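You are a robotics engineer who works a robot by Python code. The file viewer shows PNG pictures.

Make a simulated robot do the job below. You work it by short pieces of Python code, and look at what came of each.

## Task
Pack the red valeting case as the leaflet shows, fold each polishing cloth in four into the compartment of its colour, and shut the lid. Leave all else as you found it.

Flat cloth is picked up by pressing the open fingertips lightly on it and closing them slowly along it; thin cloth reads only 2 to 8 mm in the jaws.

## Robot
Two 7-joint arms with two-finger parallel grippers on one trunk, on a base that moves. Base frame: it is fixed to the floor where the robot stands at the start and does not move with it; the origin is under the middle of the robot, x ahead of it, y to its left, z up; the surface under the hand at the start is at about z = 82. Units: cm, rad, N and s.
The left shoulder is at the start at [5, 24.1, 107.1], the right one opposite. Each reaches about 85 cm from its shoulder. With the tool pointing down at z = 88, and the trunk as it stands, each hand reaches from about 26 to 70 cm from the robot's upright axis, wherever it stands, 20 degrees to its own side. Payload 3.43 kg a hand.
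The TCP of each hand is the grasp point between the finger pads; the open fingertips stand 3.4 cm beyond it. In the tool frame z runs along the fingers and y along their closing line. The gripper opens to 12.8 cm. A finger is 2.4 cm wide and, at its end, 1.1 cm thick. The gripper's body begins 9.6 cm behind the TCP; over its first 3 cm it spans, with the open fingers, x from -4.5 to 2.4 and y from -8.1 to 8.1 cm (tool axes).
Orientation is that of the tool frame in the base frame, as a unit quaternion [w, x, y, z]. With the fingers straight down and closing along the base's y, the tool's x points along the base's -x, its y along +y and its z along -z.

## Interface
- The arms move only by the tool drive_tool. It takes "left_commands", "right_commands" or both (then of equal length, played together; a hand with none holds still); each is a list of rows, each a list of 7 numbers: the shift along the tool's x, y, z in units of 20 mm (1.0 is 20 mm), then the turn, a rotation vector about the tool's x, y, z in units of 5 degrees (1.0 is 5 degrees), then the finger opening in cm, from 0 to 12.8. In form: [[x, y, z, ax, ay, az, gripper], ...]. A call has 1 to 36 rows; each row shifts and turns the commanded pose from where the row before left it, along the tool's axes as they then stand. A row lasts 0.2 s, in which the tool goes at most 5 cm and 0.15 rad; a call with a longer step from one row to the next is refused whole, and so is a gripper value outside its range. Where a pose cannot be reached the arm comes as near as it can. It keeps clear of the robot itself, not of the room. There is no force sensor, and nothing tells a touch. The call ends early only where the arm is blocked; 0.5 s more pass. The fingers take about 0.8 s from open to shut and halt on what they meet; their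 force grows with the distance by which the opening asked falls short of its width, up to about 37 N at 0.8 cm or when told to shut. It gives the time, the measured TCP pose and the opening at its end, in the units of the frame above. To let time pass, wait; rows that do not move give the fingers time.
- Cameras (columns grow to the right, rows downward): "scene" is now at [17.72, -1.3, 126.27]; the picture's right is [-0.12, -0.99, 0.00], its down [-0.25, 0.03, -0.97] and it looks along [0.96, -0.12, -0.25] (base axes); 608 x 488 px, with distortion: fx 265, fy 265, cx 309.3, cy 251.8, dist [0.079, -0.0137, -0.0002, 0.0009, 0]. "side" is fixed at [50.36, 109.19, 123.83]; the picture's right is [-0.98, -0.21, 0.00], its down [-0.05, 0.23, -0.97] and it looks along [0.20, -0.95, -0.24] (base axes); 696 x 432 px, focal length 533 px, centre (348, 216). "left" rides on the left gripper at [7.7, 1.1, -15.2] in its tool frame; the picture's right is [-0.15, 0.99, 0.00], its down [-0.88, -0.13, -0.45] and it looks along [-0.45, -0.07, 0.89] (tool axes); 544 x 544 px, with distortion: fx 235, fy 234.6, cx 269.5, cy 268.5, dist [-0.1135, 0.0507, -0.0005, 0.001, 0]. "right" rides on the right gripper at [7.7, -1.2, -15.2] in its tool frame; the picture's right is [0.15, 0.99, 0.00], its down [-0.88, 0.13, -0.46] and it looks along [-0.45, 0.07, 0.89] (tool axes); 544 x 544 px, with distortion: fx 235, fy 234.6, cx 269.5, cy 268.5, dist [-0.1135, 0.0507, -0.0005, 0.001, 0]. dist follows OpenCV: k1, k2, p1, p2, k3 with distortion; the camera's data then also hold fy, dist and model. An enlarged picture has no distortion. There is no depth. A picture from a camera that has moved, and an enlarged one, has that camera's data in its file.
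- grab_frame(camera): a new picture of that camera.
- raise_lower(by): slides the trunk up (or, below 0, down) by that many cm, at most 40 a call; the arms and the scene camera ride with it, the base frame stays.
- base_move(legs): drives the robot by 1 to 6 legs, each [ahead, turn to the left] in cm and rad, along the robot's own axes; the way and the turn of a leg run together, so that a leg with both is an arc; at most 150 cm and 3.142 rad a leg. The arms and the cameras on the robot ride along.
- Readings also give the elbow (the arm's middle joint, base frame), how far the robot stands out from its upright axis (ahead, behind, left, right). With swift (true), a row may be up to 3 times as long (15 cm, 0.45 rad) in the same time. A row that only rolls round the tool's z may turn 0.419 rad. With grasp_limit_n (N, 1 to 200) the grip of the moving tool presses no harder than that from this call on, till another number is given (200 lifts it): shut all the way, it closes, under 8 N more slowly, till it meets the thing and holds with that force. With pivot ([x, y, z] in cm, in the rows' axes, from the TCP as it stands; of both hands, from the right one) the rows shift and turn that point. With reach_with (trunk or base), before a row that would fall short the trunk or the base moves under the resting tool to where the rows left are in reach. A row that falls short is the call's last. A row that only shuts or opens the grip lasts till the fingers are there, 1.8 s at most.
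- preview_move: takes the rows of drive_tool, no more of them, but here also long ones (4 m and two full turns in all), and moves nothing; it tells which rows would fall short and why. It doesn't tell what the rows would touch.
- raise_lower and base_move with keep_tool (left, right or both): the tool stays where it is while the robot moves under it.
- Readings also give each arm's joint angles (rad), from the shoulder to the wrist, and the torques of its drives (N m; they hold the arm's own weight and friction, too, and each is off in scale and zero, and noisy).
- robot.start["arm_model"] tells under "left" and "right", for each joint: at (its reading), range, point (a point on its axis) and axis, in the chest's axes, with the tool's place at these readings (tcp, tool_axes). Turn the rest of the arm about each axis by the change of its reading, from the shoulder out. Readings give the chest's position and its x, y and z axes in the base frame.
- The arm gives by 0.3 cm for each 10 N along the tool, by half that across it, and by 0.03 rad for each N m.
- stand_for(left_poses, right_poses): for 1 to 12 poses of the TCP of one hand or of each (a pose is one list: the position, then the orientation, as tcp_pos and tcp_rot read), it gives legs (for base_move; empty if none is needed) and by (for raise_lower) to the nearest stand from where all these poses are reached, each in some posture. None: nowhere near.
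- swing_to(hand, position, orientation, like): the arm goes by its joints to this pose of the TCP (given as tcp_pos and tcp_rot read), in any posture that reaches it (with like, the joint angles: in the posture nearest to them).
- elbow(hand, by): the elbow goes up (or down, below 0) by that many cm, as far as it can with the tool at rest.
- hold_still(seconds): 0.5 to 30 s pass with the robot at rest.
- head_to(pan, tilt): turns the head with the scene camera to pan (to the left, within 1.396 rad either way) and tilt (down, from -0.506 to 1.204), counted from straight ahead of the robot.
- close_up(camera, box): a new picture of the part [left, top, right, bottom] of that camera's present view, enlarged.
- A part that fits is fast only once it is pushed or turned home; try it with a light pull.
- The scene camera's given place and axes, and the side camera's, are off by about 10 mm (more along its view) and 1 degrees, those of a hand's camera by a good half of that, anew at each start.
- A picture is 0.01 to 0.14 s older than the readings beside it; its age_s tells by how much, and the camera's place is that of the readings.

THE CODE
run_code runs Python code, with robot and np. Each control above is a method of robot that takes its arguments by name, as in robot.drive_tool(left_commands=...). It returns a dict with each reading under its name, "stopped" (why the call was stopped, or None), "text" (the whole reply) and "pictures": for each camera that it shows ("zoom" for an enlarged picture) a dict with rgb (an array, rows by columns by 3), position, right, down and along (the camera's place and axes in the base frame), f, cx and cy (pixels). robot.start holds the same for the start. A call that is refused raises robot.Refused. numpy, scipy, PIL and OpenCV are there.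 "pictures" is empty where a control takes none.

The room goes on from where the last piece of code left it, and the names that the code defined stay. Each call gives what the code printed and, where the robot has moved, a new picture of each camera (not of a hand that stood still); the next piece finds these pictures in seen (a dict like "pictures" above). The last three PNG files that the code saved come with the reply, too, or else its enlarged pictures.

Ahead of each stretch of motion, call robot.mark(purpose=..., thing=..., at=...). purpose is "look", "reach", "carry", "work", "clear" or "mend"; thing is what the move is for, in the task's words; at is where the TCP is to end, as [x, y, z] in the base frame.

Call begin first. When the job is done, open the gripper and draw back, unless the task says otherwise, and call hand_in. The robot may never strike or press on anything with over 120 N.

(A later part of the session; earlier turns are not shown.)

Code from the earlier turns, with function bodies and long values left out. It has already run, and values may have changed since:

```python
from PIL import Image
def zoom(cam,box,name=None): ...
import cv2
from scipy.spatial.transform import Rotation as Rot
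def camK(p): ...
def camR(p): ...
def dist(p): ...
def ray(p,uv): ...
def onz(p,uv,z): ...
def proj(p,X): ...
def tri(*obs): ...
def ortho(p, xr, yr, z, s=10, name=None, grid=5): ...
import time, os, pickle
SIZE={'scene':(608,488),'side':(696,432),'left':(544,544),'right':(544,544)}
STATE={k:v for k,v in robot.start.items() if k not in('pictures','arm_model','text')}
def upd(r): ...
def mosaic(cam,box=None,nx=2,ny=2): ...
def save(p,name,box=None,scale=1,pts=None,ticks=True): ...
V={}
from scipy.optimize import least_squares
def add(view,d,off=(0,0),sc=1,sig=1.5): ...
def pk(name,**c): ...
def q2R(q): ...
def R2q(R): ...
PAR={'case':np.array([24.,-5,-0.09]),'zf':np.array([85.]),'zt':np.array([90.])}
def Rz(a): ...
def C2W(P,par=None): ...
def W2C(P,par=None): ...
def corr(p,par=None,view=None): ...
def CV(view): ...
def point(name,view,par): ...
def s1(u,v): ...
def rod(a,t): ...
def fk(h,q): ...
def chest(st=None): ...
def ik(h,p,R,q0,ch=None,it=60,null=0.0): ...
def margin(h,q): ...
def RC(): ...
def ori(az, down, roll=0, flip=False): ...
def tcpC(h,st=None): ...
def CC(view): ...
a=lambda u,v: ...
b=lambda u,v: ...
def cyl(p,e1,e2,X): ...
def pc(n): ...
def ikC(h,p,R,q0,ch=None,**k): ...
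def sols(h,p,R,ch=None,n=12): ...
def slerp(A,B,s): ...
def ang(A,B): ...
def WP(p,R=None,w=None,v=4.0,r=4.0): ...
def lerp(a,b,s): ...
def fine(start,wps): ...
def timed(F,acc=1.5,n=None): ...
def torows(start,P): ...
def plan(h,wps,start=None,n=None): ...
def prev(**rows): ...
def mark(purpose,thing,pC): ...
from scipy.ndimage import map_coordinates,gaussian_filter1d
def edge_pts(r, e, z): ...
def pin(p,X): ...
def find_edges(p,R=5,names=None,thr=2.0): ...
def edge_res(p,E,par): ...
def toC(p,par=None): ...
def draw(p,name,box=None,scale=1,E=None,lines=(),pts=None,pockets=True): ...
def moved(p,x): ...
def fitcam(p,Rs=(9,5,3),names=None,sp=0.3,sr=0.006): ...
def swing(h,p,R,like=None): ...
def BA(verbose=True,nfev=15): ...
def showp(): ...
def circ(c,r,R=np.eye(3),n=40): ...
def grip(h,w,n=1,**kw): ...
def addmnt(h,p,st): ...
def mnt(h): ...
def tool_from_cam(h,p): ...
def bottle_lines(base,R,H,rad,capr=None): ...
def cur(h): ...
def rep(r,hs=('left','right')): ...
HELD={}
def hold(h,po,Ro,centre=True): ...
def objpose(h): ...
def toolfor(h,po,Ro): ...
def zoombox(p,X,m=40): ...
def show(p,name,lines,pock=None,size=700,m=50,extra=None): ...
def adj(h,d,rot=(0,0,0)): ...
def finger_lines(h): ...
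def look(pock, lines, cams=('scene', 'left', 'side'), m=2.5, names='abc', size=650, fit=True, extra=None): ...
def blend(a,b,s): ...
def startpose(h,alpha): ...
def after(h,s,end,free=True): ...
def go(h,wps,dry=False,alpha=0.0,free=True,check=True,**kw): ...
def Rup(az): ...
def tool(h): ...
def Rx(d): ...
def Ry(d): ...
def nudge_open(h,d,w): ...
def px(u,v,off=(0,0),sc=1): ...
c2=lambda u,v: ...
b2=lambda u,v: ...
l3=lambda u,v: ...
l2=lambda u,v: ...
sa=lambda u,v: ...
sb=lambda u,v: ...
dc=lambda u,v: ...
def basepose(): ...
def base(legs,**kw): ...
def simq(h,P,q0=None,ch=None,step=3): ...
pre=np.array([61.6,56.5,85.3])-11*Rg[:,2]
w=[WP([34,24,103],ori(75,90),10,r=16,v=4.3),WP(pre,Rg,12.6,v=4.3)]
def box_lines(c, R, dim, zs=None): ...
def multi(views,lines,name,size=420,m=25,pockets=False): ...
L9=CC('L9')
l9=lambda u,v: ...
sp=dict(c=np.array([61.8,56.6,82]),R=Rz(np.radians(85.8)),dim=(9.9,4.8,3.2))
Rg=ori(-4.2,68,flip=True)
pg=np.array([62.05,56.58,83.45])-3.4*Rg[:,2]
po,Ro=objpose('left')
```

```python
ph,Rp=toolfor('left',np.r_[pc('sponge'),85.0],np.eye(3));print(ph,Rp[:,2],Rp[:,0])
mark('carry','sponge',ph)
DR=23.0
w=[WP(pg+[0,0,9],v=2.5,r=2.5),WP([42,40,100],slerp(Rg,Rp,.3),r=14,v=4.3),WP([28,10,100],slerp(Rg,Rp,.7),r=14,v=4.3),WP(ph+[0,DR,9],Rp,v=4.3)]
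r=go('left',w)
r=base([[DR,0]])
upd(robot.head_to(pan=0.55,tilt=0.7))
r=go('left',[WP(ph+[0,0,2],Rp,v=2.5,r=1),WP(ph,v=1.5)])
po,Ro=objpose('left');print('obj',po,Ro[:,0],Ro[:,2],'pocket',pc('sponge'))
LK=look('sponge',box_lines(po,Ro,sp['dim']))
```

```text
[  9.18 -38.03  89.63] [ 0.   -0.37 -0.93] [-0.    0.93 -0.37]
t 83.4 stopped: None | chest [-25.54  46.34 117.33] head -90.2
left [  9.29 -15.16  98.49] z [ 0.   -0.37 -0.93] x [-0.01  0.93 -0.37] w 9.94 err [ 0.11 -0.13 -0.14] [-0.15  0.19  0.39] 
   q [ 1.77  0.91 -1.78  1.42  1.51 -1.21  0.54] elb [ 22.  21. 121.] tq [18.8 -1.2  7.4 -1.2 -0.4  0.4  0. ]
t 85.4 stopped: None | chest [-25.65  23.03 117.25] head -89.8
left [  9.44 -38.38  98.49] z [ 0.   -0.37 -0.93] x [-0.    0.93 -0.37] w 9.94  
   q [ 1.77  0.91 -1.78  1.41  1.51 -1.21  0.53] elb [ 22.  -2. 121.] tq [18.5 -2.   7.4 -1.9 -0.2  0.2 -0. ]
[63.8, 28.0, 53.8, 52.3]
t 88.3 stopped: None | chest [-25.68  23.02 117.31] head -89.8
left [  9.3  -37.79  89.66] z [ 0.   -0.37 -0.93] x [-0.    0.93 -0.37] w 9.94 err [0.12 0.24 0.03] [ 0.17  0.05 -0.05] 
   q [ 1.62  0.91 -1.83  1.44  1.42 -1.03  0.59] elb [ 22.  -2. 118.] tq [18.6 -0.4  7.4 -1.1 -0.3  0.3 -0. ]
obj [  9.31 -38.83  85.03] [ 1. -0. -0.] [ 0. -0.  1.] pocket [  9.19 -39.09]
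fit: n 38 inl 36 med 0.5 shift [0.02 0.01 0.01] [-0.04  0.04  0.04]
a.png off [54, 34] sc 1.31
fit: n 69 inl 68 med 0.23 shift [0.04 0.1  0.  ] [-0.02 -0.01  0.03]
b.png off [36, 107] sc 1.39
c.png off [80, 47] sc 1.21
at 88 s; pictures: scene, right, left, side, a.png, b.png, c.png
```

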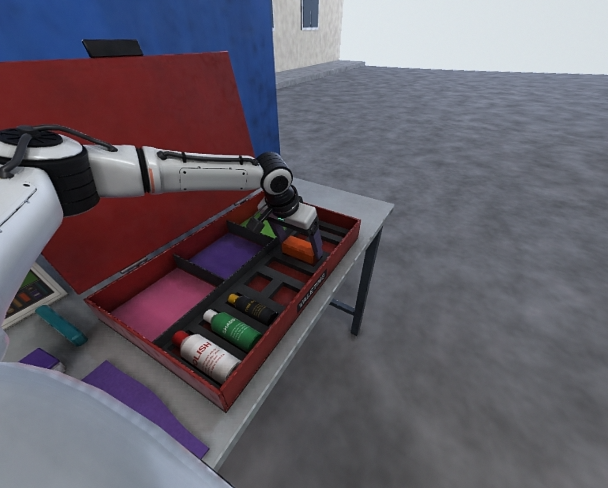

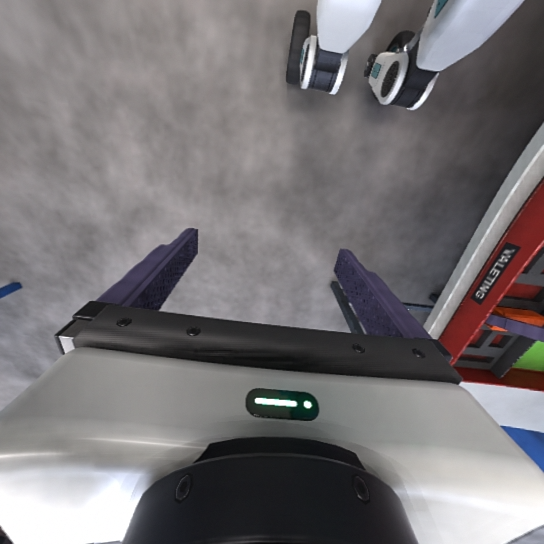

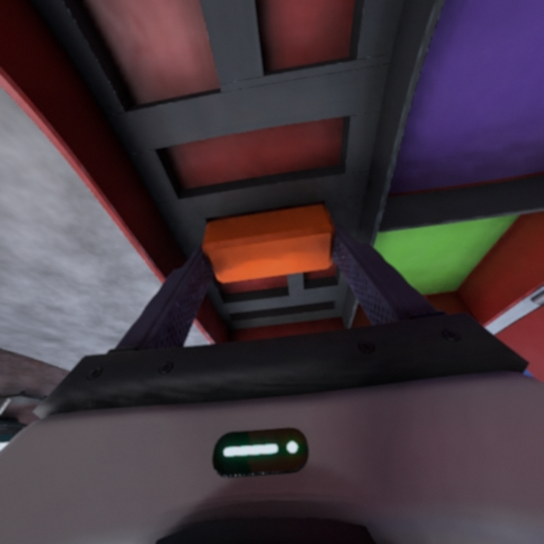

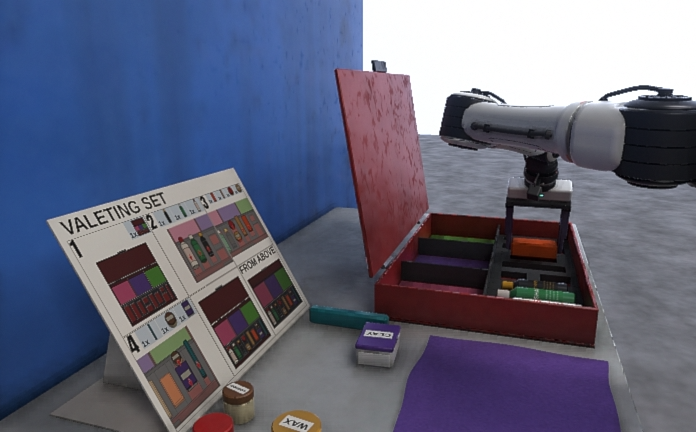

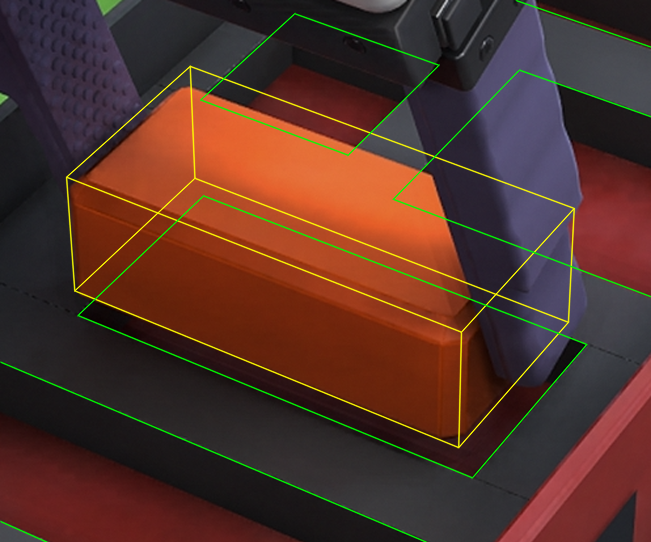

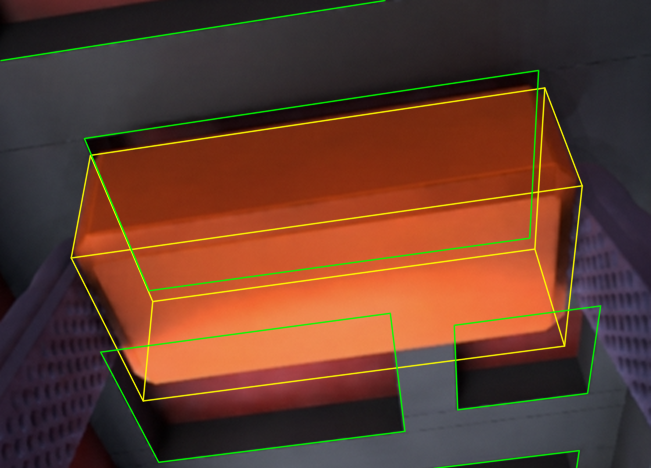

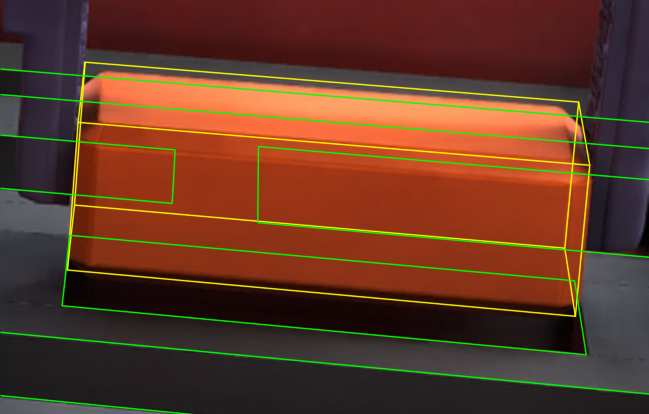

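```python
from scipy.spatial import ConvexHull
def cbox(dim,ch,z0=0):
    a,b,h=dim[0]/2,dim[1]/2,dim[2]/2;P=[]
    for sx in(-1,1):
        for sy in(-1,1):
            for sz in(-1,1): P+=[[sx*a,sy*(b-ch),sz*(h-ch)],[sx*(a-ch),sy*b,sz*(h-ch)],[sx*(a-ch),sy*(b-ch),sz*h]]
    return np.array(P)+[0,0,h+z0]
def ccyl(r,z0,z1,ch=0.1,n=36):
    return np.vstack([circ([0,0,z0],r-ch,n=n)[:-1],circ([0,0,z0+ch],r,n=n)[:-1],circ([0,0,z1-ch],r,n=n)[:-1],circ([0,0,z1],r-ch,n=n)[:-1]])
def hsv(c): return cv2.cvtColor(np.clip(c,0,255).astype(np.float32).reshape(-1,1,3)/255,cv2.COLOR_RGB2HSV).reshape(-1,3)
def isfinger(c):
    h,s,v=hsv(c).T;return (h>225)&(h<300)&(s>.2)&(s<.62)
def sil_meas(p,X,inside,R=10,step=9,skip=isfinger):
    uv=pin(p,X);hu=uv[ConvexHull(uv).vertices];im=p['rgb'].astype(np.float32);H,W=im.shape[:2];out=[]
    seg=np.roll(hu,-1,0)-hu;Ls=np.linalg.norm(seg,axis=1);cum=np.r_[0,np.cumsum(Ls)]
    for s in np.arange(0,cum[-1],step):
        i=np.searchsorted(cum,s,'right')-1;t=seg[i]/Ls[i];c0=hu[i]+t*(s-cum[i]);nr=np.array([t[1],-t[0]])
        if (c0-hu.mean(0))@nr<0: nr=-nr
        if not(R+8<c0[0]<W-R-8 and R+8<c0[1]<H-R-8): continue
        ds=np.arange(-R-5,R+5.01,.5);g=c0+ds[:,None,None]*nr+np.arange(-2,3)[None,:,None]*t
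        pr=np.stack([map_coordinates(im[...,k],[g[...,1],g[...,0]],order=1).mean(1) for k in range(3)],1)
        gr=np.linalg.norm(gaussian_filter1d(pr,2,axis=0,order=1),axis=1)*2;ins=inside(pr)
        js=[j for j in range(10,len(ds)-10) if gr[j]>=gr[j-1] and gr[j]>gr[j+1] and gr[j]>2.5 and ins[j-7] and not ins[j+9]]
        if not js: continue
        j=max(js,key=lambda j:gr[j])
        if skip is not None and skip(pr[j+9:j+10])[0]: continue
        out.append(c0+ds[j]*nr)
    return np.array(out).reshape(-1,2)
def sil_res(p,X,M):
    if not len(M): return np.zeros(0)
    eq=ConvexHull(pin(p,X)).equations;return (M@eq[:,:2].T+eq[:,2]).max(1)
def silfit(views,parts,po,Ro,th0=(),ths=(),sp=.3,sr=1.5,Rs=(14,8,5),name='a.png',size=430,skip=isfinger):
    # parts: list of (function th->points, inside); x = shift, turn (deg), th
    x0=np.r_[np.zeros(6),th0];sg=np.r_[np.ones(3)*sp,np.ones(3)*sr,ths];x=x0.copy()
    def pts(x,f): return f(x[6:])@(Rot.from_rotvec(np.radians(x[3:6])).as_matrix()@Ro).T+po+x[:3]
    for R in Rs:
        Ms=[[sil_meas(p,pts(x,f),ins,R,skip=skip) for f,ins in parts] for p in views]
        def res(x): return np.concatenate([sil_res(p,pts(x,f),M)/2.5 for p,Mv in zip(views,Ms) for (f,_),M in zip(parts,Mv)]+[(x-x0)/sg])
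        s=least_squares(res,x,loss='cauchy',f_scale=1,x_scale=sg,diff_step=None);x=s.x
    sd=np.sqrt(np.diag(np.linalg.pinv(s.jac.T@s.jac)));ims=[]
    for p,Mv in zip(views,Ms):
        ln=[]
        for f,_ in parts:
            X=pts(x,f);hv=ConvexHull(pin(p,X)).vertices;ln.append(X[np.r_[hv,hv[0]]])
        bx=zoombox(p,np.vstack(ln),20);bx=[int(max(0,bx[0])),int(max(0,bx[1])),int(min(p['rgb'].shape[1],bx[2])),int(min(p['rgb'].shape[0],bx[3]))]
        sc=round(size/max(bx[2]-bx[0],bx[3]-bx[1]),2);M=np.vstack(Mv);draw(p,'_t.png',bx,sc,lines=ln,pockets=False,E=np.c_[M*0,M]);im=np.array(Image.open('_t.png'));ims.append(im)
        e=np.concatenate([sil_res(p,pts(x,f),M) for (f,_),M in zip(parts,Mv)]);print('  n',len(e),'med',np.median(abs(e)).round(2) if len(e) else 0,end=';')
    Hh=max(i.shape[0] for i in ims);os.remove('_t.png');Image.fromarray(np.hstack([np.pad(i,((0,Hh-i.shape[0]),(0,4),(0,0))) for i in ims])).save(name)
    Rn=Rot.from_rotvec(np.radians(x[3:6])).as_matrix()@Ro
    print('\nshift',x[:3],'turn',x[3:6],'th',x[6:],'sd',sd,'\npose',po+x[:3],'yaw %.2f'%np.degrees(np.arctan2(Rn[1,0],Rn[0,0])),'up',Rn[:,2].round(3).tolist())
    return po+x[:3],Rn,x[6:]
def orange(c):
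    h,s,v=hsv(c).T;return (h>7)&(h<28)&(s>.6)&(v>.22)
def sethold(h,po,Ro):
    p,R=tool(h);HELD[h]=(R.T@(po-p),R.T@Ro)
vs=[LK[c][0] for c in('scene','left','side')]
p2,R2,th=silfit(vs,[(lambda t:cbox(t[:3],t[3]),orange)],po,Ro,(9.95,4.8,3.2,.4),(.05,.1,.2,.1))
```

```text
n 74 med 0.66;  n 93 med 0.12;  n 111 med 0.43;
shift [-0.03  0.53  0.04] turn [4.5  0.2  0.28] th [9.92 4.79 3.36 0.37] sd [0.01 0.06 0.05 1.5  0.17 0.27 0.03 0.07 0.1  0.03] 
pose [  9.28 -38.3   85.06] yaw 0.24 up [0.005, -0.082, 0.997]
at 88 s; pictures: a.png
```

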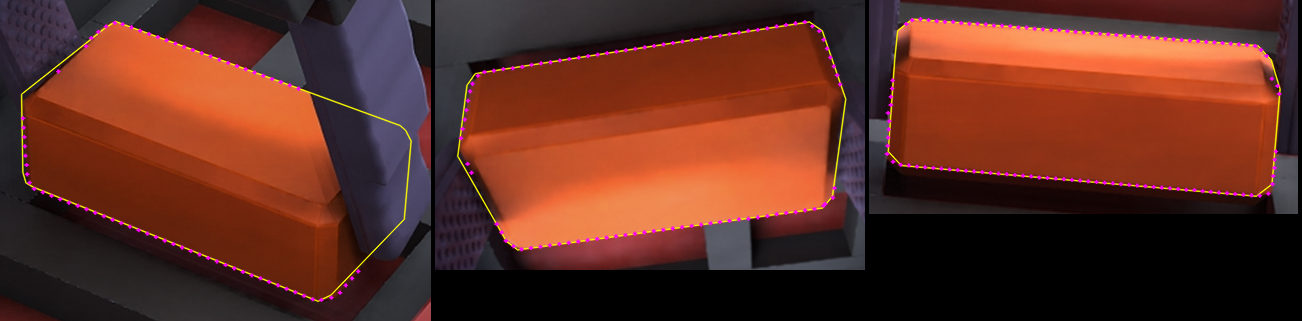

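```python
def cbox_lines(c,R,dim,ch,z0=0):
    a,b,h=dim[0]/2,dim[1]/2,dim[2];q=np.array([[1,1],[-1,1],[-1,-1],[1,-1],[1,1]])
    o=np.array([[a,b-ch],[a-ch,b],[-a+ch,b],[-a,b-ch],[-a,-b+ch],[-a+ch,-b],[a-ch,-b],[a,-b+ch],[a,b-ch]])
    return [np.c_[q*[a-ch,b-ch],np.full(5,z0+h)]@R.T+c,np.c_[o,np.full(9,z0+h-ch)]@R.T+c,np.c_[o,np.full(9,z0+ch)]@R.T+c]
p2,R2,th=silfit(vs,[(lambda t:cbox(t[:3],t[3]),orange)],po,Ro,(9.95,4.8,3.2,.4),(.05,.05,.2,.1),sr=np.array([.2,.5,1.5]))
multi(vs,cbox_lines(p2,R2,th[:3],th[3]),'b.png')
```

```text
n 74 med 1.01;  n 91 med 0.37;  n 110 med 0.48;
shift [-0.04  0.38  0.18] turn [0.03 0.2  0.25] th [9.9  4.88 3.05 0.31] sd [0.02 0.02 0.02 0.2  0.19 0.29 0.04 0.08 0.03 0.04] 
pose [  9.26 -38.45  85.21] yaw 0.21 up [0.004, -0.003, 1.0]
[78, 73] 0.98 x0 0
[60, 143] 1.01 x0 425
[113, 80] 0.88 x0 850
at 88 s; pictures: a.png, b.png
```

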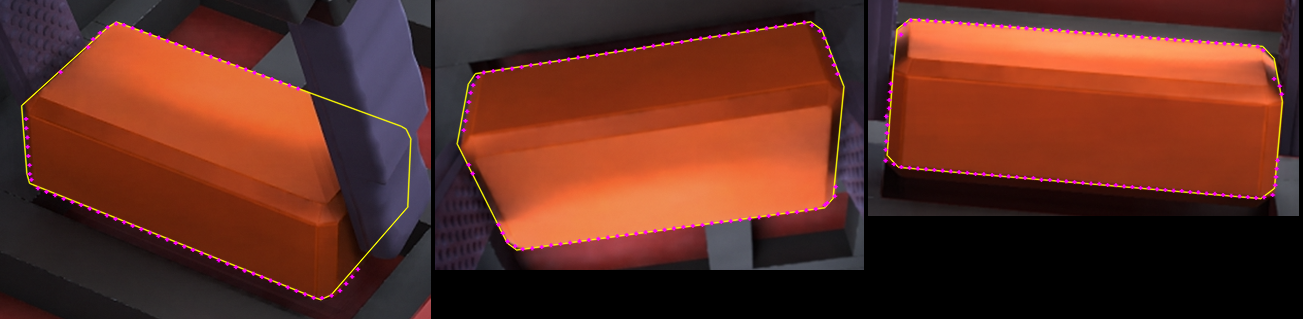

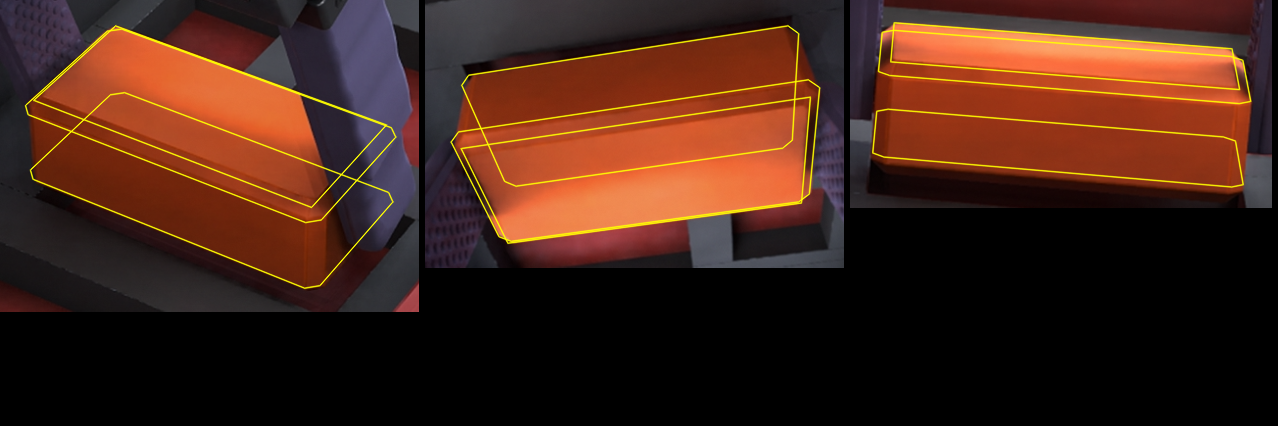

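```python
def tbox(dim,ch,cv=None,z0=0,cb=0):
    a,b,h=dim[0]/2,dim[1]/2,dim[2];cv=ch if cv is None else cv;P=[]
    for sx in(-1,1):
        for sy in(-1,1):
            for z,i in((0,cb),(cb+1e-3,0),(h-ch,0),(h,ch)): P+=[[sx*(a-i),sy*(b-max(cv,i)),z],[sx*(a-max(cv,i)),sy*(b-i),z]]
    return np.array(P)+[0,0,z0]
p2,R2,th=silfit(vs,[(lambda t:tbox(t[:3],t[3]),orange)],po,Ro,(9.95,4.8,3.2,.42),(.05,.05,.2,.05),sr=np.array([.5,.5,1.5]))
multi(vs,cbox_lines(p2,R2,th[:3],th[3])[:2],'a.png')
```

```text
n 75 med 0.47;  n 92 med 0.04;  n 111 med 0.03;
shift [-0.02  0.24  0.24] turn [-0.15  0.11  0.51] th [9.97 4.8  2.97 0.39] sd [0.01 0.02 0.02 0.48 0.16 0.24 0.03 0.04 0.04 0.03] 
pose [  9.29 -38.59  85.27] yaw 0.46 up [0.003, -0.0, 1.0]
[82, 74] 0.99 x0 0
[63, 199] 1.02 x0 427
[117, 80] 0.88 x0 853
at 88 s; pictures: a.png
```

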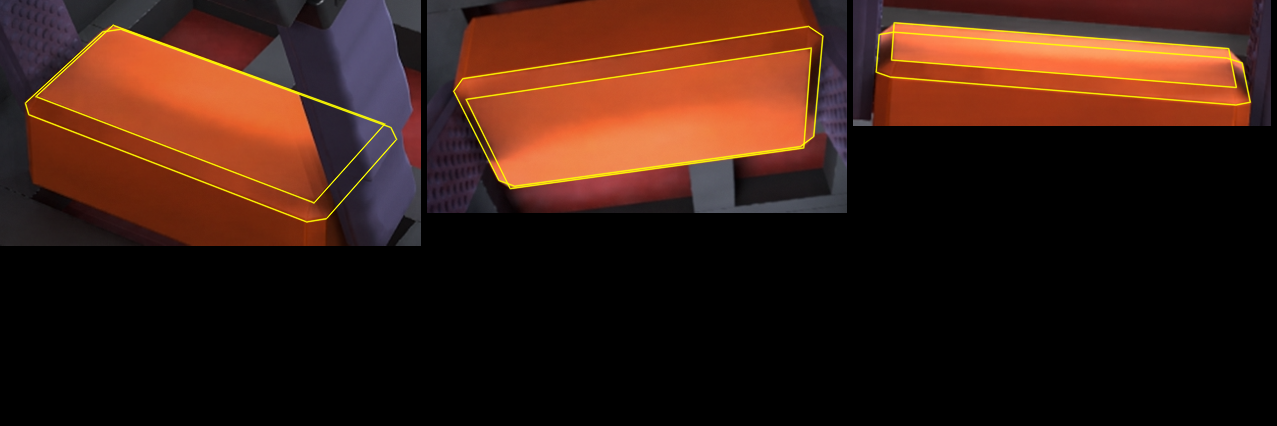

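```python
def objmove(h,po,Ro,targets,v=0.8,free=False):
    # move so that the measured object pose (po,Ro) goes through the target poses
    sethold(h,po,Ro);w=[]
    for tp,tR in targets:
        p,R=toolfor(h,tp,tR);w.append(WP(p,R,v=v,r=.15))
    return go(h,w,alpha=1,free=free)
def yawonly(Ro,yaw=0): return Rz(np.radians(yaw)-np.arctan2(Ro[1,0],Ro[0,0]))@Ro
def views(pock,X,cams=('scene','left','side'),m=2.5,fit=True):
    X=np.vstack([X]+([edge_pts(PAR['p_'+pock],e,PAR['zf'][0]) for e in(0,1)] if pock else []));out=[]
    for cam in cams:
        f=robot.grab_frame(camera=cam)['pictures'][cam];f['cam']=cam;q=toC(corr(f));uv=proj(q,X);W,H=SIZE[cam]
        pad=m*f['f']/np.linalg.norm(X.mean(0)-q['position'])
        bx=[max(0,uv[:,0].min()-pad),max(0,uv[:,1].min()-pad),min(W,uv[:,0].max()+pad),min(H,uv[:,1].max()+pad)]
        if bx[2]-bx[0]<5 or bx[3]-bx[1]<5: print(cam,'out of view');continue
        p=CC(mosaic(cam,bx,1,1))
        if fit and pock and cam!='side': p,E,x=fitcam(p,Rs=(8,4),sp=0.1,sr=0.002)
        out.append(p)
    return out
def meas(h,pock,parts,th=(),ths=None,cams=('scene','left','side'),pose=None,**k):
    po,Ro=pose or objpose(h);th=np.array(th,float);X=np.vstack([f(th) for f,_ in parts])@Ro.T+po;vs=views(pock,X,cams)
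    k.setdefault('sr',np.array([.7,.7,1.5]))
    r=silfit(vs,parts,po,Ro,th,np.full(len(th),.01) if ths is None else ths,**k)
    if pock: print('off pocket centre',r[0][:2]-pc(pock),'bottom above foam %.2f'%(r[0][2]-PAR['zf'][0]))
    return (*r,vs)
SPG=[(lambda t:tbox(t[:3],t[3]),orange)];thS=th
c=pc('sponge')
r=objmove('left',p2,R2,[(np.r_[c,84.45],yawonly(R2))])
p2,R2,_,vs=meas('left','sponge',SPG,thS)
```

```text
t 88.9 stopped: None | chest [-25.67  23.03 117.32] head -89.8
left [  9.12 -38.39  88.87] z [ 0.   -0.38 -0.93] x [ 0.01  0.93 -0.38] w 9.94 err [-0.09 -0.11  0.02] [-0.37 -0.17 -0.06] 
   q [ 1.6   0.89 -1.83  1.41  1.42 -1.02  0.58] elb [ 21.  -3. 117.] tq [19.  -0.2  7.4 -0.6 -0.3  0.4  0. ]
fit: n 38 inl 33 med 0.44 shift [0.01 0.04 0.  ] [-0.03  0.02  0.02]
fit: n 71 inl 71 med 0.2 shift [0.03 0.07 0.03] [-0.03 -0.01  0.03]
  n 81 med 0.49;  n 93 med 0.08;  n 122 med 0.08;
shift [0.08 0.02 0.16] turn [ 0.33 -0.11  0.08] th [9.97 4.79 2.97 0.4 ] sd [0.01 0.02 0.01 0.28 0.15 0.22 0.01 0.01 0.01 0.01] 
pose [  9.19 -39.2   84.63] yaw 0.02 up [-0.002, 0.0, 1.0]
off pocket centre [-0.   -0.11] bottom above foam 0.43
at 89 s; pictures: scene, left, side, a.png
```

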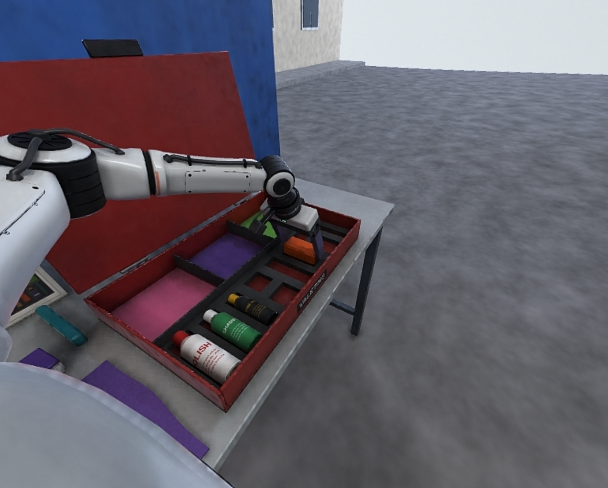

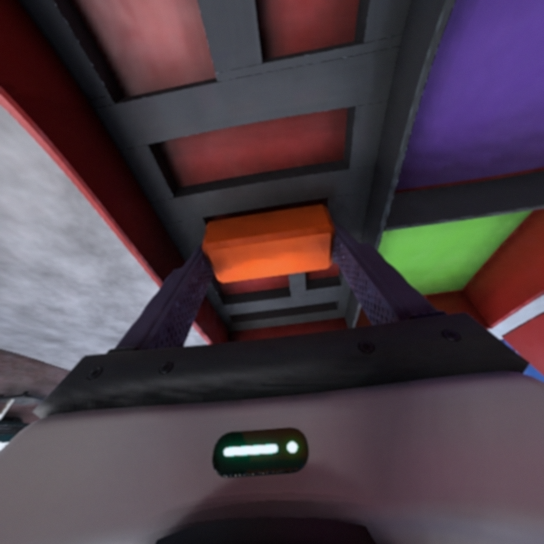

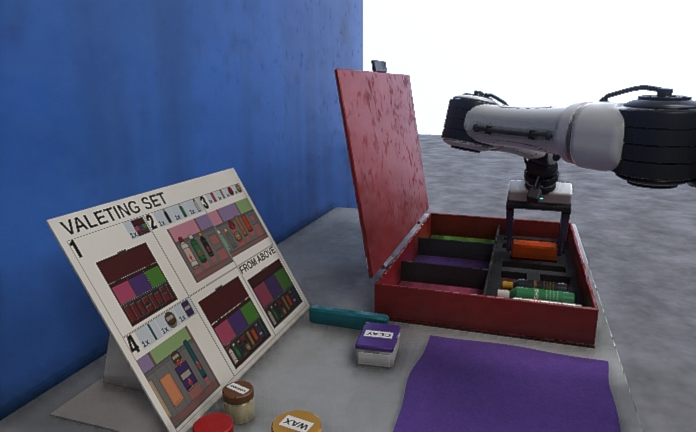

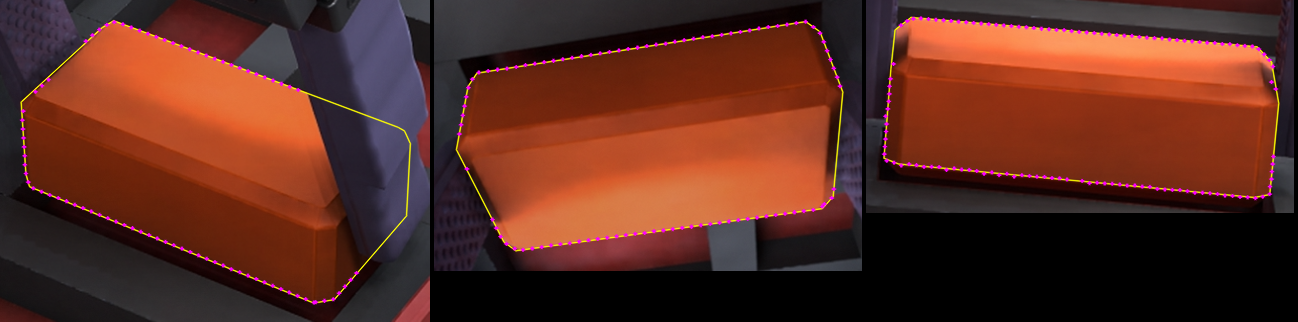

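```python
r=objmove('left',p2,R2,[(np.r_[c+[0,-.02],84.45],R2),(np.r_[c+[0,-.02],83.62],R2)],v=.5)
po,Ro=objpose('left');print(po)
LK=look('sponge',cbox_lines(po,Ro,thS[:3],thS[3])[:2],cams=('left','side'),size=500)
```

```text
t 90.0 stopped: None | chest [-25.68  23.03 117.32] head -89.8
left [  9.09 -38.26  87.78] z [-0.   -0.38 -0.93] x [ 0.01  0.93 -0.38] w 9.94 err [-0.03  0.03 -0.07] [-0.11  0.03  0.03] 
   q [ 1.58  0.89 -1.83  1.4   1.4  -0.99  0.58] elb [ 21.  -3. 117.] tq [18.2  0.   7.1 -0.7 -0.3  0.2 -0. ]
[  9.16 -39.09  83.55]
fit: n 81 inl 81 med 0.16 shift [0.15 0.1  0.08] [-0.04 -0.01  0.01]
a.png off [36, 120] sc 1.08
b.png off [52, 64] sc 0.84
at 90 s; pictures: scene, left, side, a.png, b.png
```

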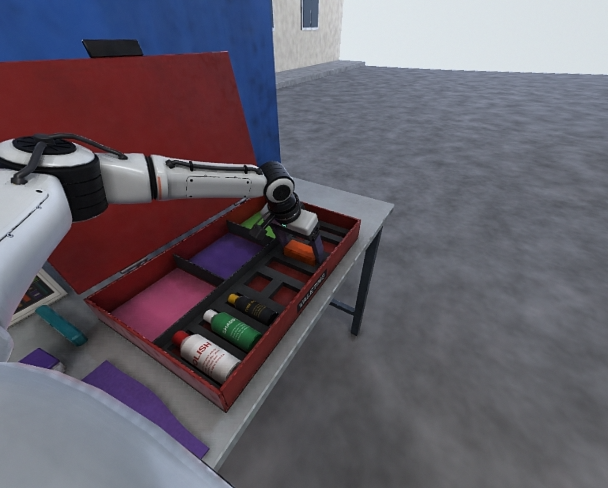

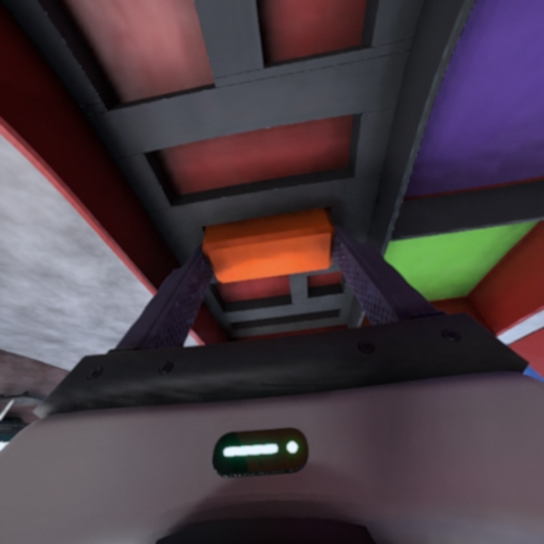

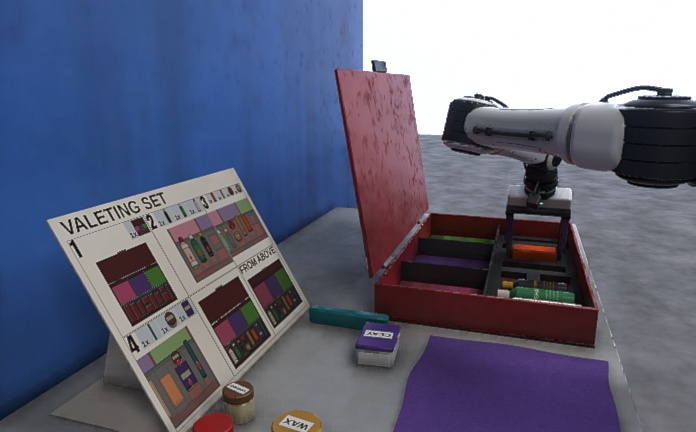

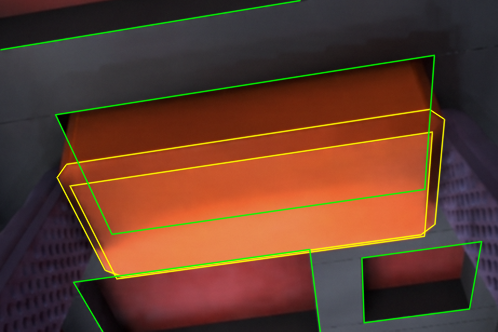

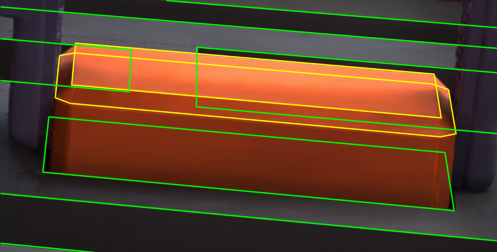

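```python
mark('clear','sponge',tool('left')[0]+[0,3,8])
r=grip('left',10.9)
LK=look('sponge',cbox_lines(np.r_[c,82.5],np.eye(3),thS[:3],thS[3])[:2],cams=('side',),size=450,names='b')
p,R=tool('left')
Rg=ori(11.6,90,flip=True);pre=np.array([43.5,48.9,94.5])
mark('reach','brush',pre)
w=[WP(p+[0,1,10],v=3,r=4),WP([26,5,101],slerp(R,Rg,.5),8,r=20,v=4.3),WP(pre+[-1,-2,4],Rg,5.6,v=4.3,r=3),WP(pre,v=2)]
r=go('left',w)
V['L10']=mosaic('left',[20,0,460,350],3,3);save(V['L10'],'a.png',scale=.65)
```

```text
t 90.8 stopped: None | chest [-25.68  23.03 117.32] head -89.8
left [  9.11 -38.26  87.78] z [ 0.   -0.38 -0.93] x [ 0.01  0.93 -0.38] w 10.93 err [-0.01  0.03 -0.07] [-0.1   0.    0.12] 
   q [ 1.58  0.89 -1.83  1.4   1.41 -0.99  0.58] elb [ 21.  -3. 117.] tq [18.9 -0.8  6.9 -0.7 -0.3  0.2  0. ]
b.png off [52, 88] sc 0.76
28 rows: left hand would fall short: row 18, 19, 20, 21, 22, 23, 24, 28 (row 18: joint 2, 6 at its end (1 is at the shoulder); short by 3.2 cm and 0.07 rad; another posture of the arm reaches the last pose; with reach_with the robot looks for a place from which the rows are in reach)
Traceback (most recent call last):
  File "code55", line 9, in <module>
    r=go('left',w)
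  File "code32", line 17, in go
    if 'every row is in reach' not in tx: raise RuntimeError('not in reach')
                                          ^^^^^^^^^^^^^^^^^^^^^^^^^^^^^^^^^^
RuntimeError: not in reach
at 91 s; pictures: scene, left, side, b.png
```

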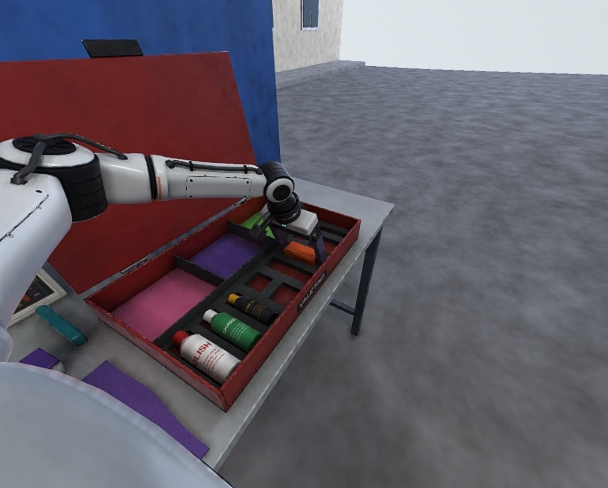

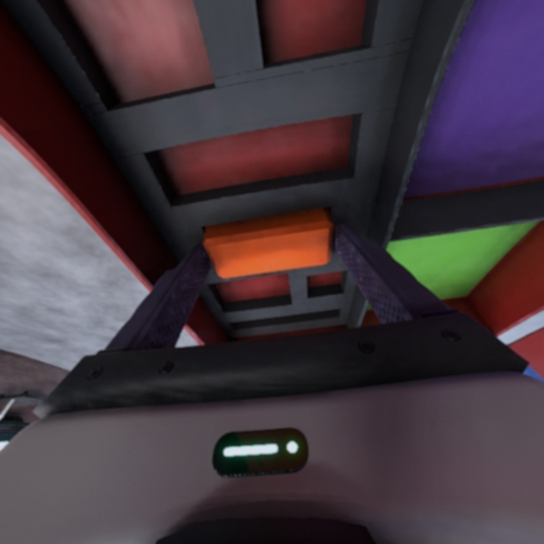

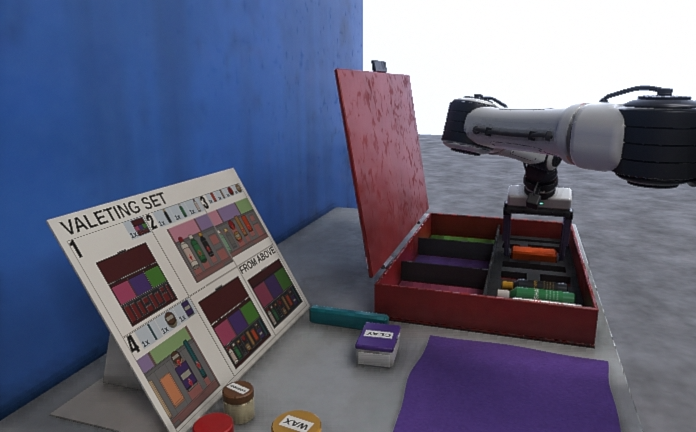

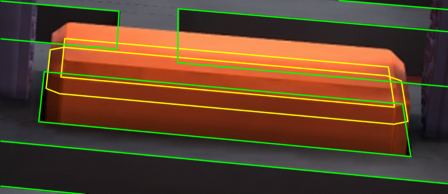

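```python
p,R=tool('left')
for lean in (0,7):
  Rg=ori(11.6,90+lean,flip=True);pre=np.array([43.5,48.9,86])-8*Rg[:,2]
  for via in ([[28,-4,99],[43,18,97]],[[30,-2,99],[45,16,96]]):
    w=[WP(p+[0,1,9],v=3,r=4),WP(via[0],slerp(R,Rg,.45),8,r=12,v=4.3),WP(via[1],slerp(R,Rg,.75),7,r=12,v=4.3),WP(pre+[0,-2,1.5],Rg,5.6,v=4.3,r=2),WP(pre,v=2)]
    print(lean,via,end=' ');go('left',w,dry=True)
rows,P=plan('left',w);simq('left',P);
```

```text
0 [[28, -4, 99], [43, 18, 97]] 27 rows: left hand would fall short: row 22, 23, 24 (row 22: joint 2, 6 at its end (1 is at the shoulder); short by 2.2 cm and 0.035 rad; another posture of the arm reaches the last pose; with reach_with the robot looks for a place from which the rows are in reach)
0 [[30, -2, 99], [45, 16, 96]] 27 rows: left hand would fall short: row 23, 24 (row 23: joint 2, 6 at its end (1 is at the shoulder); short by 3.3 cm and 0.052 rad; another posture of the arm reaches the last pose; with reach_with the robot looks for a place from which the rows are in reach)
7 [[28, -4, 99], [43, 18, 97]] 27 rows: every row is in reach
7 [[30, -2, 99], [45, 16, 96]] 28 rows: every row is in reach
0 [  9. -38.  89.] [ 1.57  0.9  -1.78  1.42  1.39 -1.03  0.58] e 0.0 elb [ 22.  -3. 117.]
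3 [ 10. -35.  97.] [ 1.66  1.02 -1.65  1.56  1.41 -1.25  0.61] e 0.0 elb [ 24.   0. 119.]
6 [ 17. -25.  98.] [ 1.65  1.37 -1.58  1.87  1.43 -1.37  0.8 ] e 0.0 elb [ 28.  10. 118.]
9 [ 23. -14.  98.] [ 1.63  1.73 -1.49  2.05  1.5  -1.45  0.85] e 0.0 elb [ 29.  21. 117.]
12 [30. -3. 99.] [ 1.55  2.06 -1.41  2.06  1.61 -1.49  0.78] e 0.0 elb [ 27.  31. 118.]
15 [37.  7. 98.] [ 1.46  2.27 -1.43  1.87  1.7  -1.48  0.65] e 0.0 elb [ 23.  37. 120.]
18 [43. 17. 96.] [ 1.41  2.38 -1.5   1.59  1.77 -1.48  0.53] e 0.0 elb [ 21.  39. 121.]
21 [45. 29. 96.] [ 1.38  2.51 -1.58  1.38  1.82 -1.51  0.38] e 0.0 elb [ 18.  42. 122.]
24 [45. 42. 96.] [ 1.27  2.55 -1.78  1.08  2.01 -1.47  0.16] e 0.0 elb [ 17.  42. 124.]
27 [44. 49. 94.] [ 1.39  2.5  -1.83  0.76  1.93 -1.55 -0.01] e 0.0 elb [ 19.  42. 121.]
at 91 s; pictures: scene, side
```

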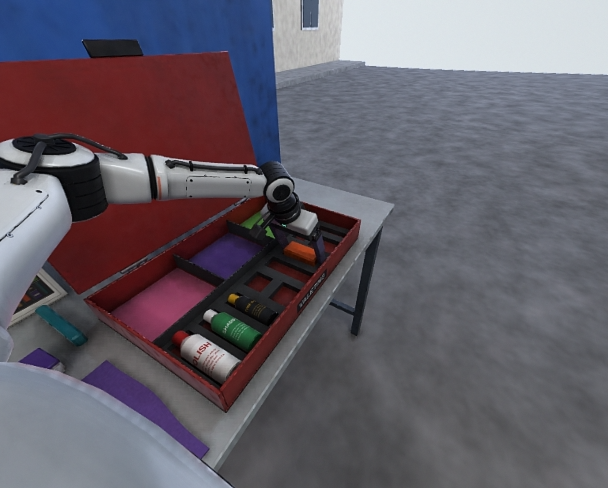

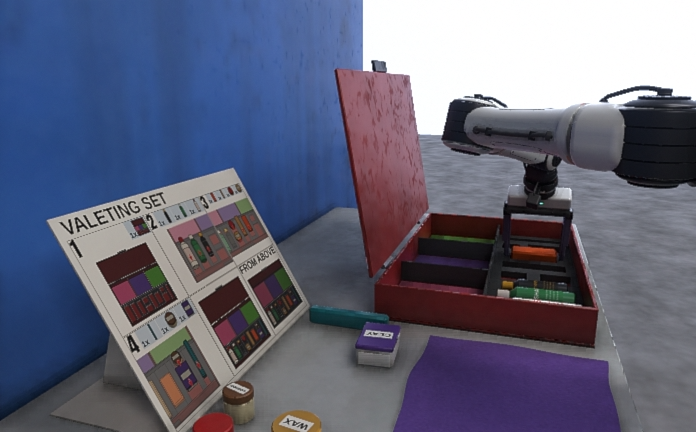

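```python
Rg=ori(11.6,97,flip=True);pre=np.array([43.5,48.9,86])-8*Rg[:,2]
mark('reach','brush',pre)
w=[WP(p+[0,1,9],v=3,r=4),WP([28,-4,99],slerp(R,Rg,.45),8,r=12,v=4.3),WP([43,18,97],slerp(R,Rg,.75),7,r=12,v=4.3),WP(pre+[0,-2,1.5],Rg,5.6,v=4.3,r=2),WP(pre,v=2)]
r=go('left',w)
V['L10']=mosaic('left',[20,0,460,350],3,3);save(V['L10'],'a.png',scale=.65)
```

```text
t 96.9 stopped: None | chest [-25.68  23.03 117.35] head -89.8
left [44.44 49.   93.87] z [-0.12 -0.02 -0.99] x [-0.97 -0.2   0.12] w 5.67 err [-0.01 -0.09 -0.07] [0.03 0.1  0.05] 
   q [ 1.73  2.5  -1.32  0.76  1.23 -1.83 -0.01] elb [ 18.  41. 114.] tq [-15.7  -2.2   4.1   1.7  -0.2  -0.2   0. ]
at 97 s; pictures: scene, left, side, a.png
```

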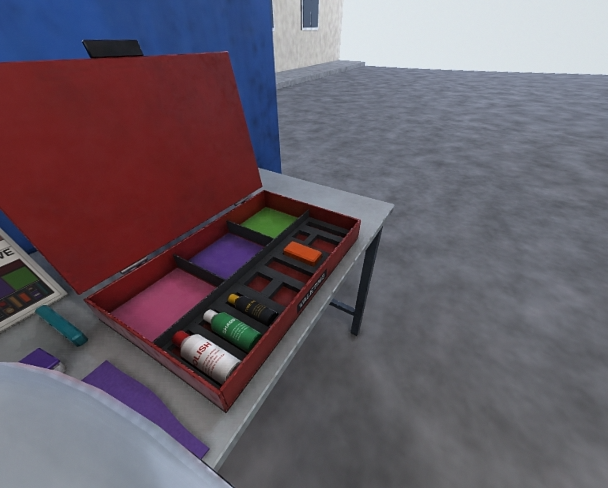

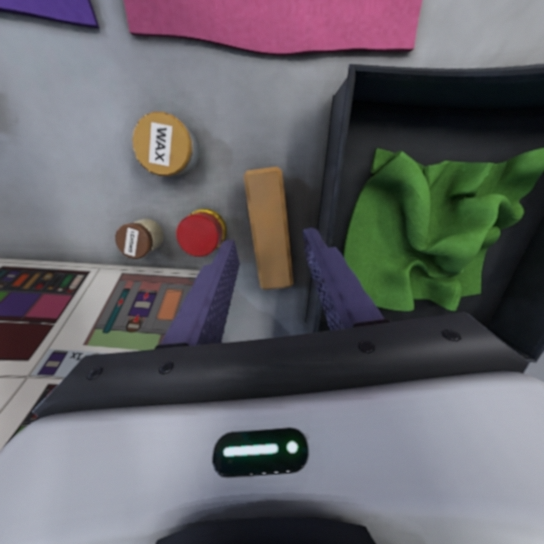

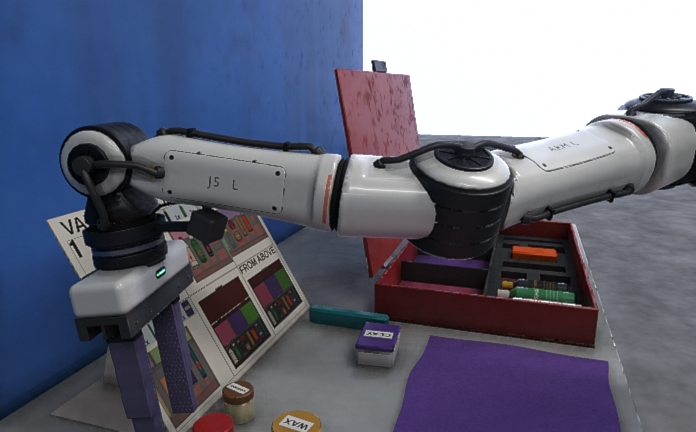

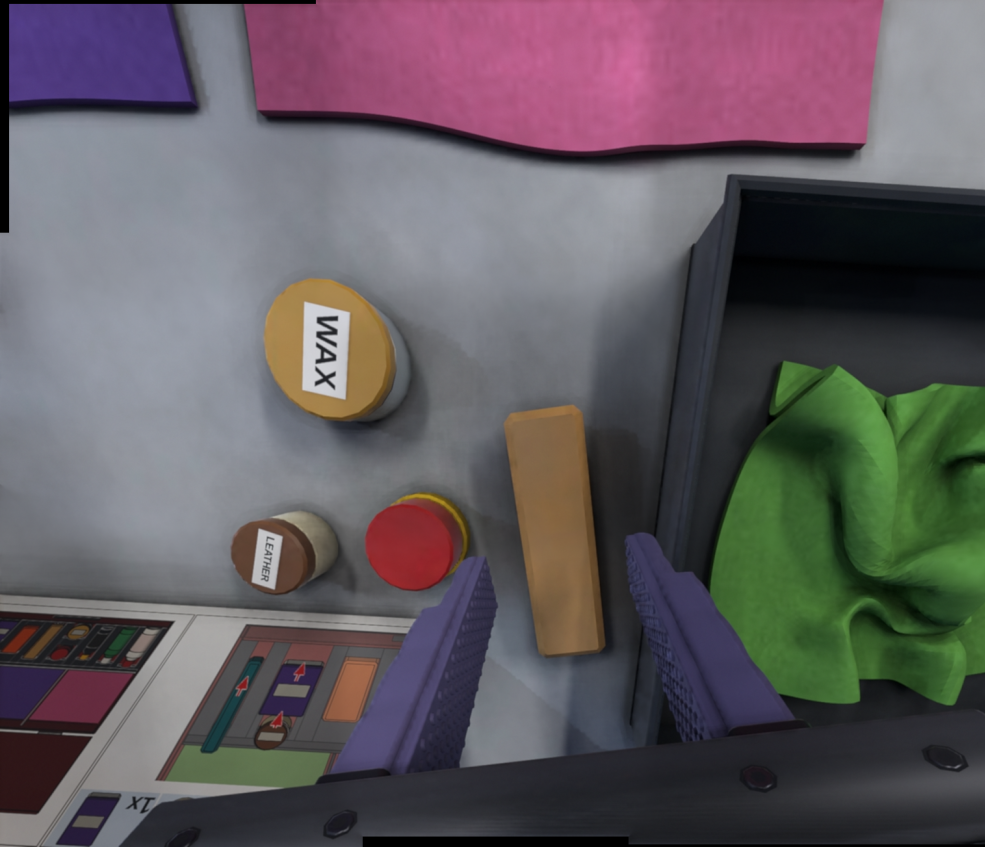

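```python
V['G10']=mosaic('left',[320,60,544,340],2,2)
def wood(c):
    h,s,v=hsv(c).T;return (h>20)&(h<42)&(s>.35)&(s<.8)&(v>.22)
BR=[(lambda t:tbox((t[0],t[1],t[2]-t[4]),t[3],z0=t[4]),wood)]
pb,Rb,thB=silfit([CC(v) for v in('L10','L9','L2','L3')],BR,np.array([43.5,48.9,82]),Rz(np.radians(11.6)),(12.9,3.8,4.0,.35,2.0),(.2,.1,.3,.1,.3),sp=np.array([.5,.5,.01]),sr=np.array([.05,.05,3]),size=320)
ortho(CC('L10'),(27,52),(28,56),85.9,s=25,grid=1,name='b.png');
```

```text
n 63 med 0.39;  n 73 med 0.11;  n 41 med 1.05;  n 46 med 0.31;
shift [ 0.13  0.02 -0.  ] turn [ 0.01  0.   -1.28] th [12.46  3.45  3.83  0.    1.93] sd [0.02 0.01 0.01 0.05 0.05 0.12 0.04 0.03 0.06 0.07 0.06] 
pose [43.63 48.92 82.  ] yaw 10.32 up [0.0, -0.0, 1.0]
at 97 s; pictures: a.png, b.png
```

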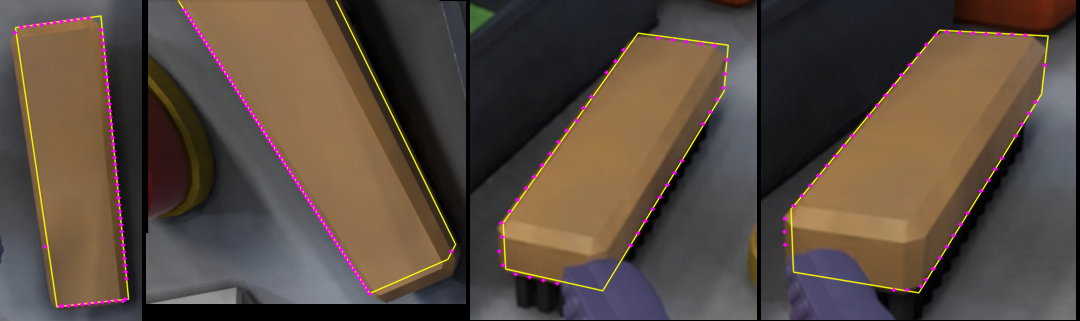

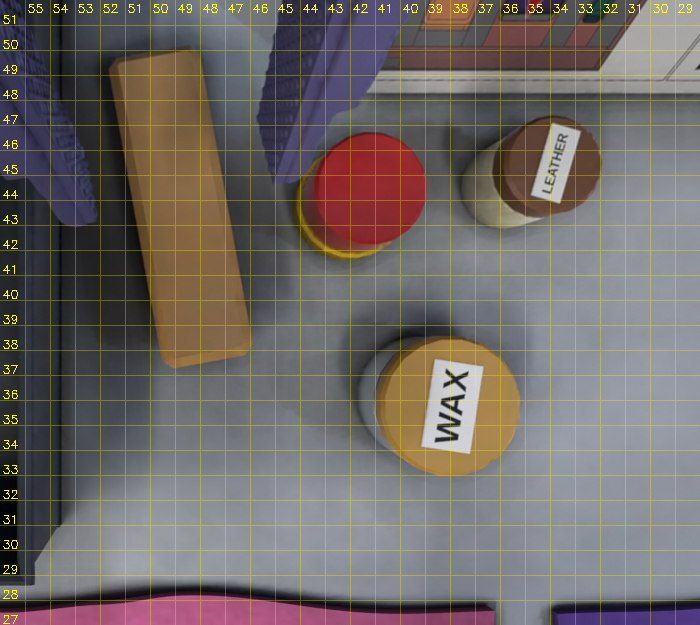

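```python
Rb=Rz(np.radians(10.6));pb=np.array([43.62,48.95,82])
Rg=ori(10.6,97,flip=True);pg=np.array([43.55,48.94,83.9])-3.4*Rg[:,2]
mark('reach','brush',pg)
r=go('left',[WP(pg,Rg,5.4,v=1.8)],alpha=.9)
r=grip('left',2.8,grasp_limit_n=25)
assert 3.3<STATE['left_width']<4.2
hold('left',pb,Rb)
ph,Rp=toolfor('left',np.r_[pc('brush'),84.8],np.eye(3));print(ph)
mark('carry','brush',ph)
w=[WP(pg+[1,-.5,9],v=2.5,r=3),WP([43,18,97],slerp(Rg,Rp,.3),r=12,v=4.3),WP([26,-4,99],slerp(Rg,Rp,.6),r=12,v=4.3),WP(ph+[0,0,9],Rp,v=4.3,r=4),WP(ph,v=2)]
r=go('left',w)
p2,R2,thB,vs=meas('left','brush',BR,(12.8,3.75,3.95,.3,2.0),(.15,.1,.1,.03,.1))
```

```text
t 98.4 stopped: None | chest [-25.68  23.03 117.35] head -89.8
left [44.04 49.11 87.19] z [-0.11 -0.02 -0.99] x [-0.98 -0.19  0.12] w 5.47 err [ 0.08  0.1  -0.09] [ 0.14 -0.28  0.19] 
   q [ 1.87  2.53 -1.43  0.77  1.17 -1.73 -0.03] elb [ 18.  41. 110.] tq [-15.9  -3.4   4.6   3.2  -0.   -0.2   0. ]
t 99.8 stopped: None | chest [-25.67  23.03 117.35] head -89.8
left [44.04 49.12 87.2 ] z [-0.11 -0.02 -0.99] x [-0.98 -0.19  0.12] w 3.72 err [ 0.08  0.1  -0.07] [ 0.13 -0.28  0.19] 
   q [ 1.87  2.53 -1.43  0.77  1.17 -1.73 -0.03] elb [ 18.  41. 110.] tq [-15.4  -4.2   4.6   2.5  -0.1  -0.1  -0. ]
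held [-0.17  0.    5.22]
[  9.63 -32.31  90.  ]
t 106.1 stopped: None | chest [-25.67  23.02 117.34] head -89.8
left [  9.52 -32.42  90.1 ] z [-0.12  0.   -0.99] x [-0.99 -0.    0.12] w 3.71 err [-0.12 -0.1   0.1 ] [-0.   -0.01 -0.12] 
   q [ 1.42  0.86 -1.43  1.22  1.58 -1.52  1.92] elb [ 21.  -4. 114.] tq [18.7  0.4  7.   0.7  0.1  0.1  0. ]
fit: n 55 inl 55 med 0.23 shift [-0.01  0.12 -0.  ] [-0.09  0.01  0.03]
fit: n 43 inl 39 med 0.33 shift [0.09 0.15 0.06] [ 0.04 -0.03 -0.33]
  n 75 med 0.46;  n 79 med 0.11;  n 60 med 0.1;
shift [ 0.37  0.06 -0.01] turn [-0.14  0.28 -0.17] th [12.98  3.78  3.87  0.37  2.07] sd [0.01 0.03 0.14 0.59 0.14 0.15 0.03 0.02 0.15 0.03 0.15] 
pose [  9.45 -32.35  84.89] yaw -0.30 up [0.005, 0.003, 1.0]
off pocket centre [ 0.26 -0.04] bottom above foam 0.68
at 106 s; pictures: scene, left, side, a.png
```

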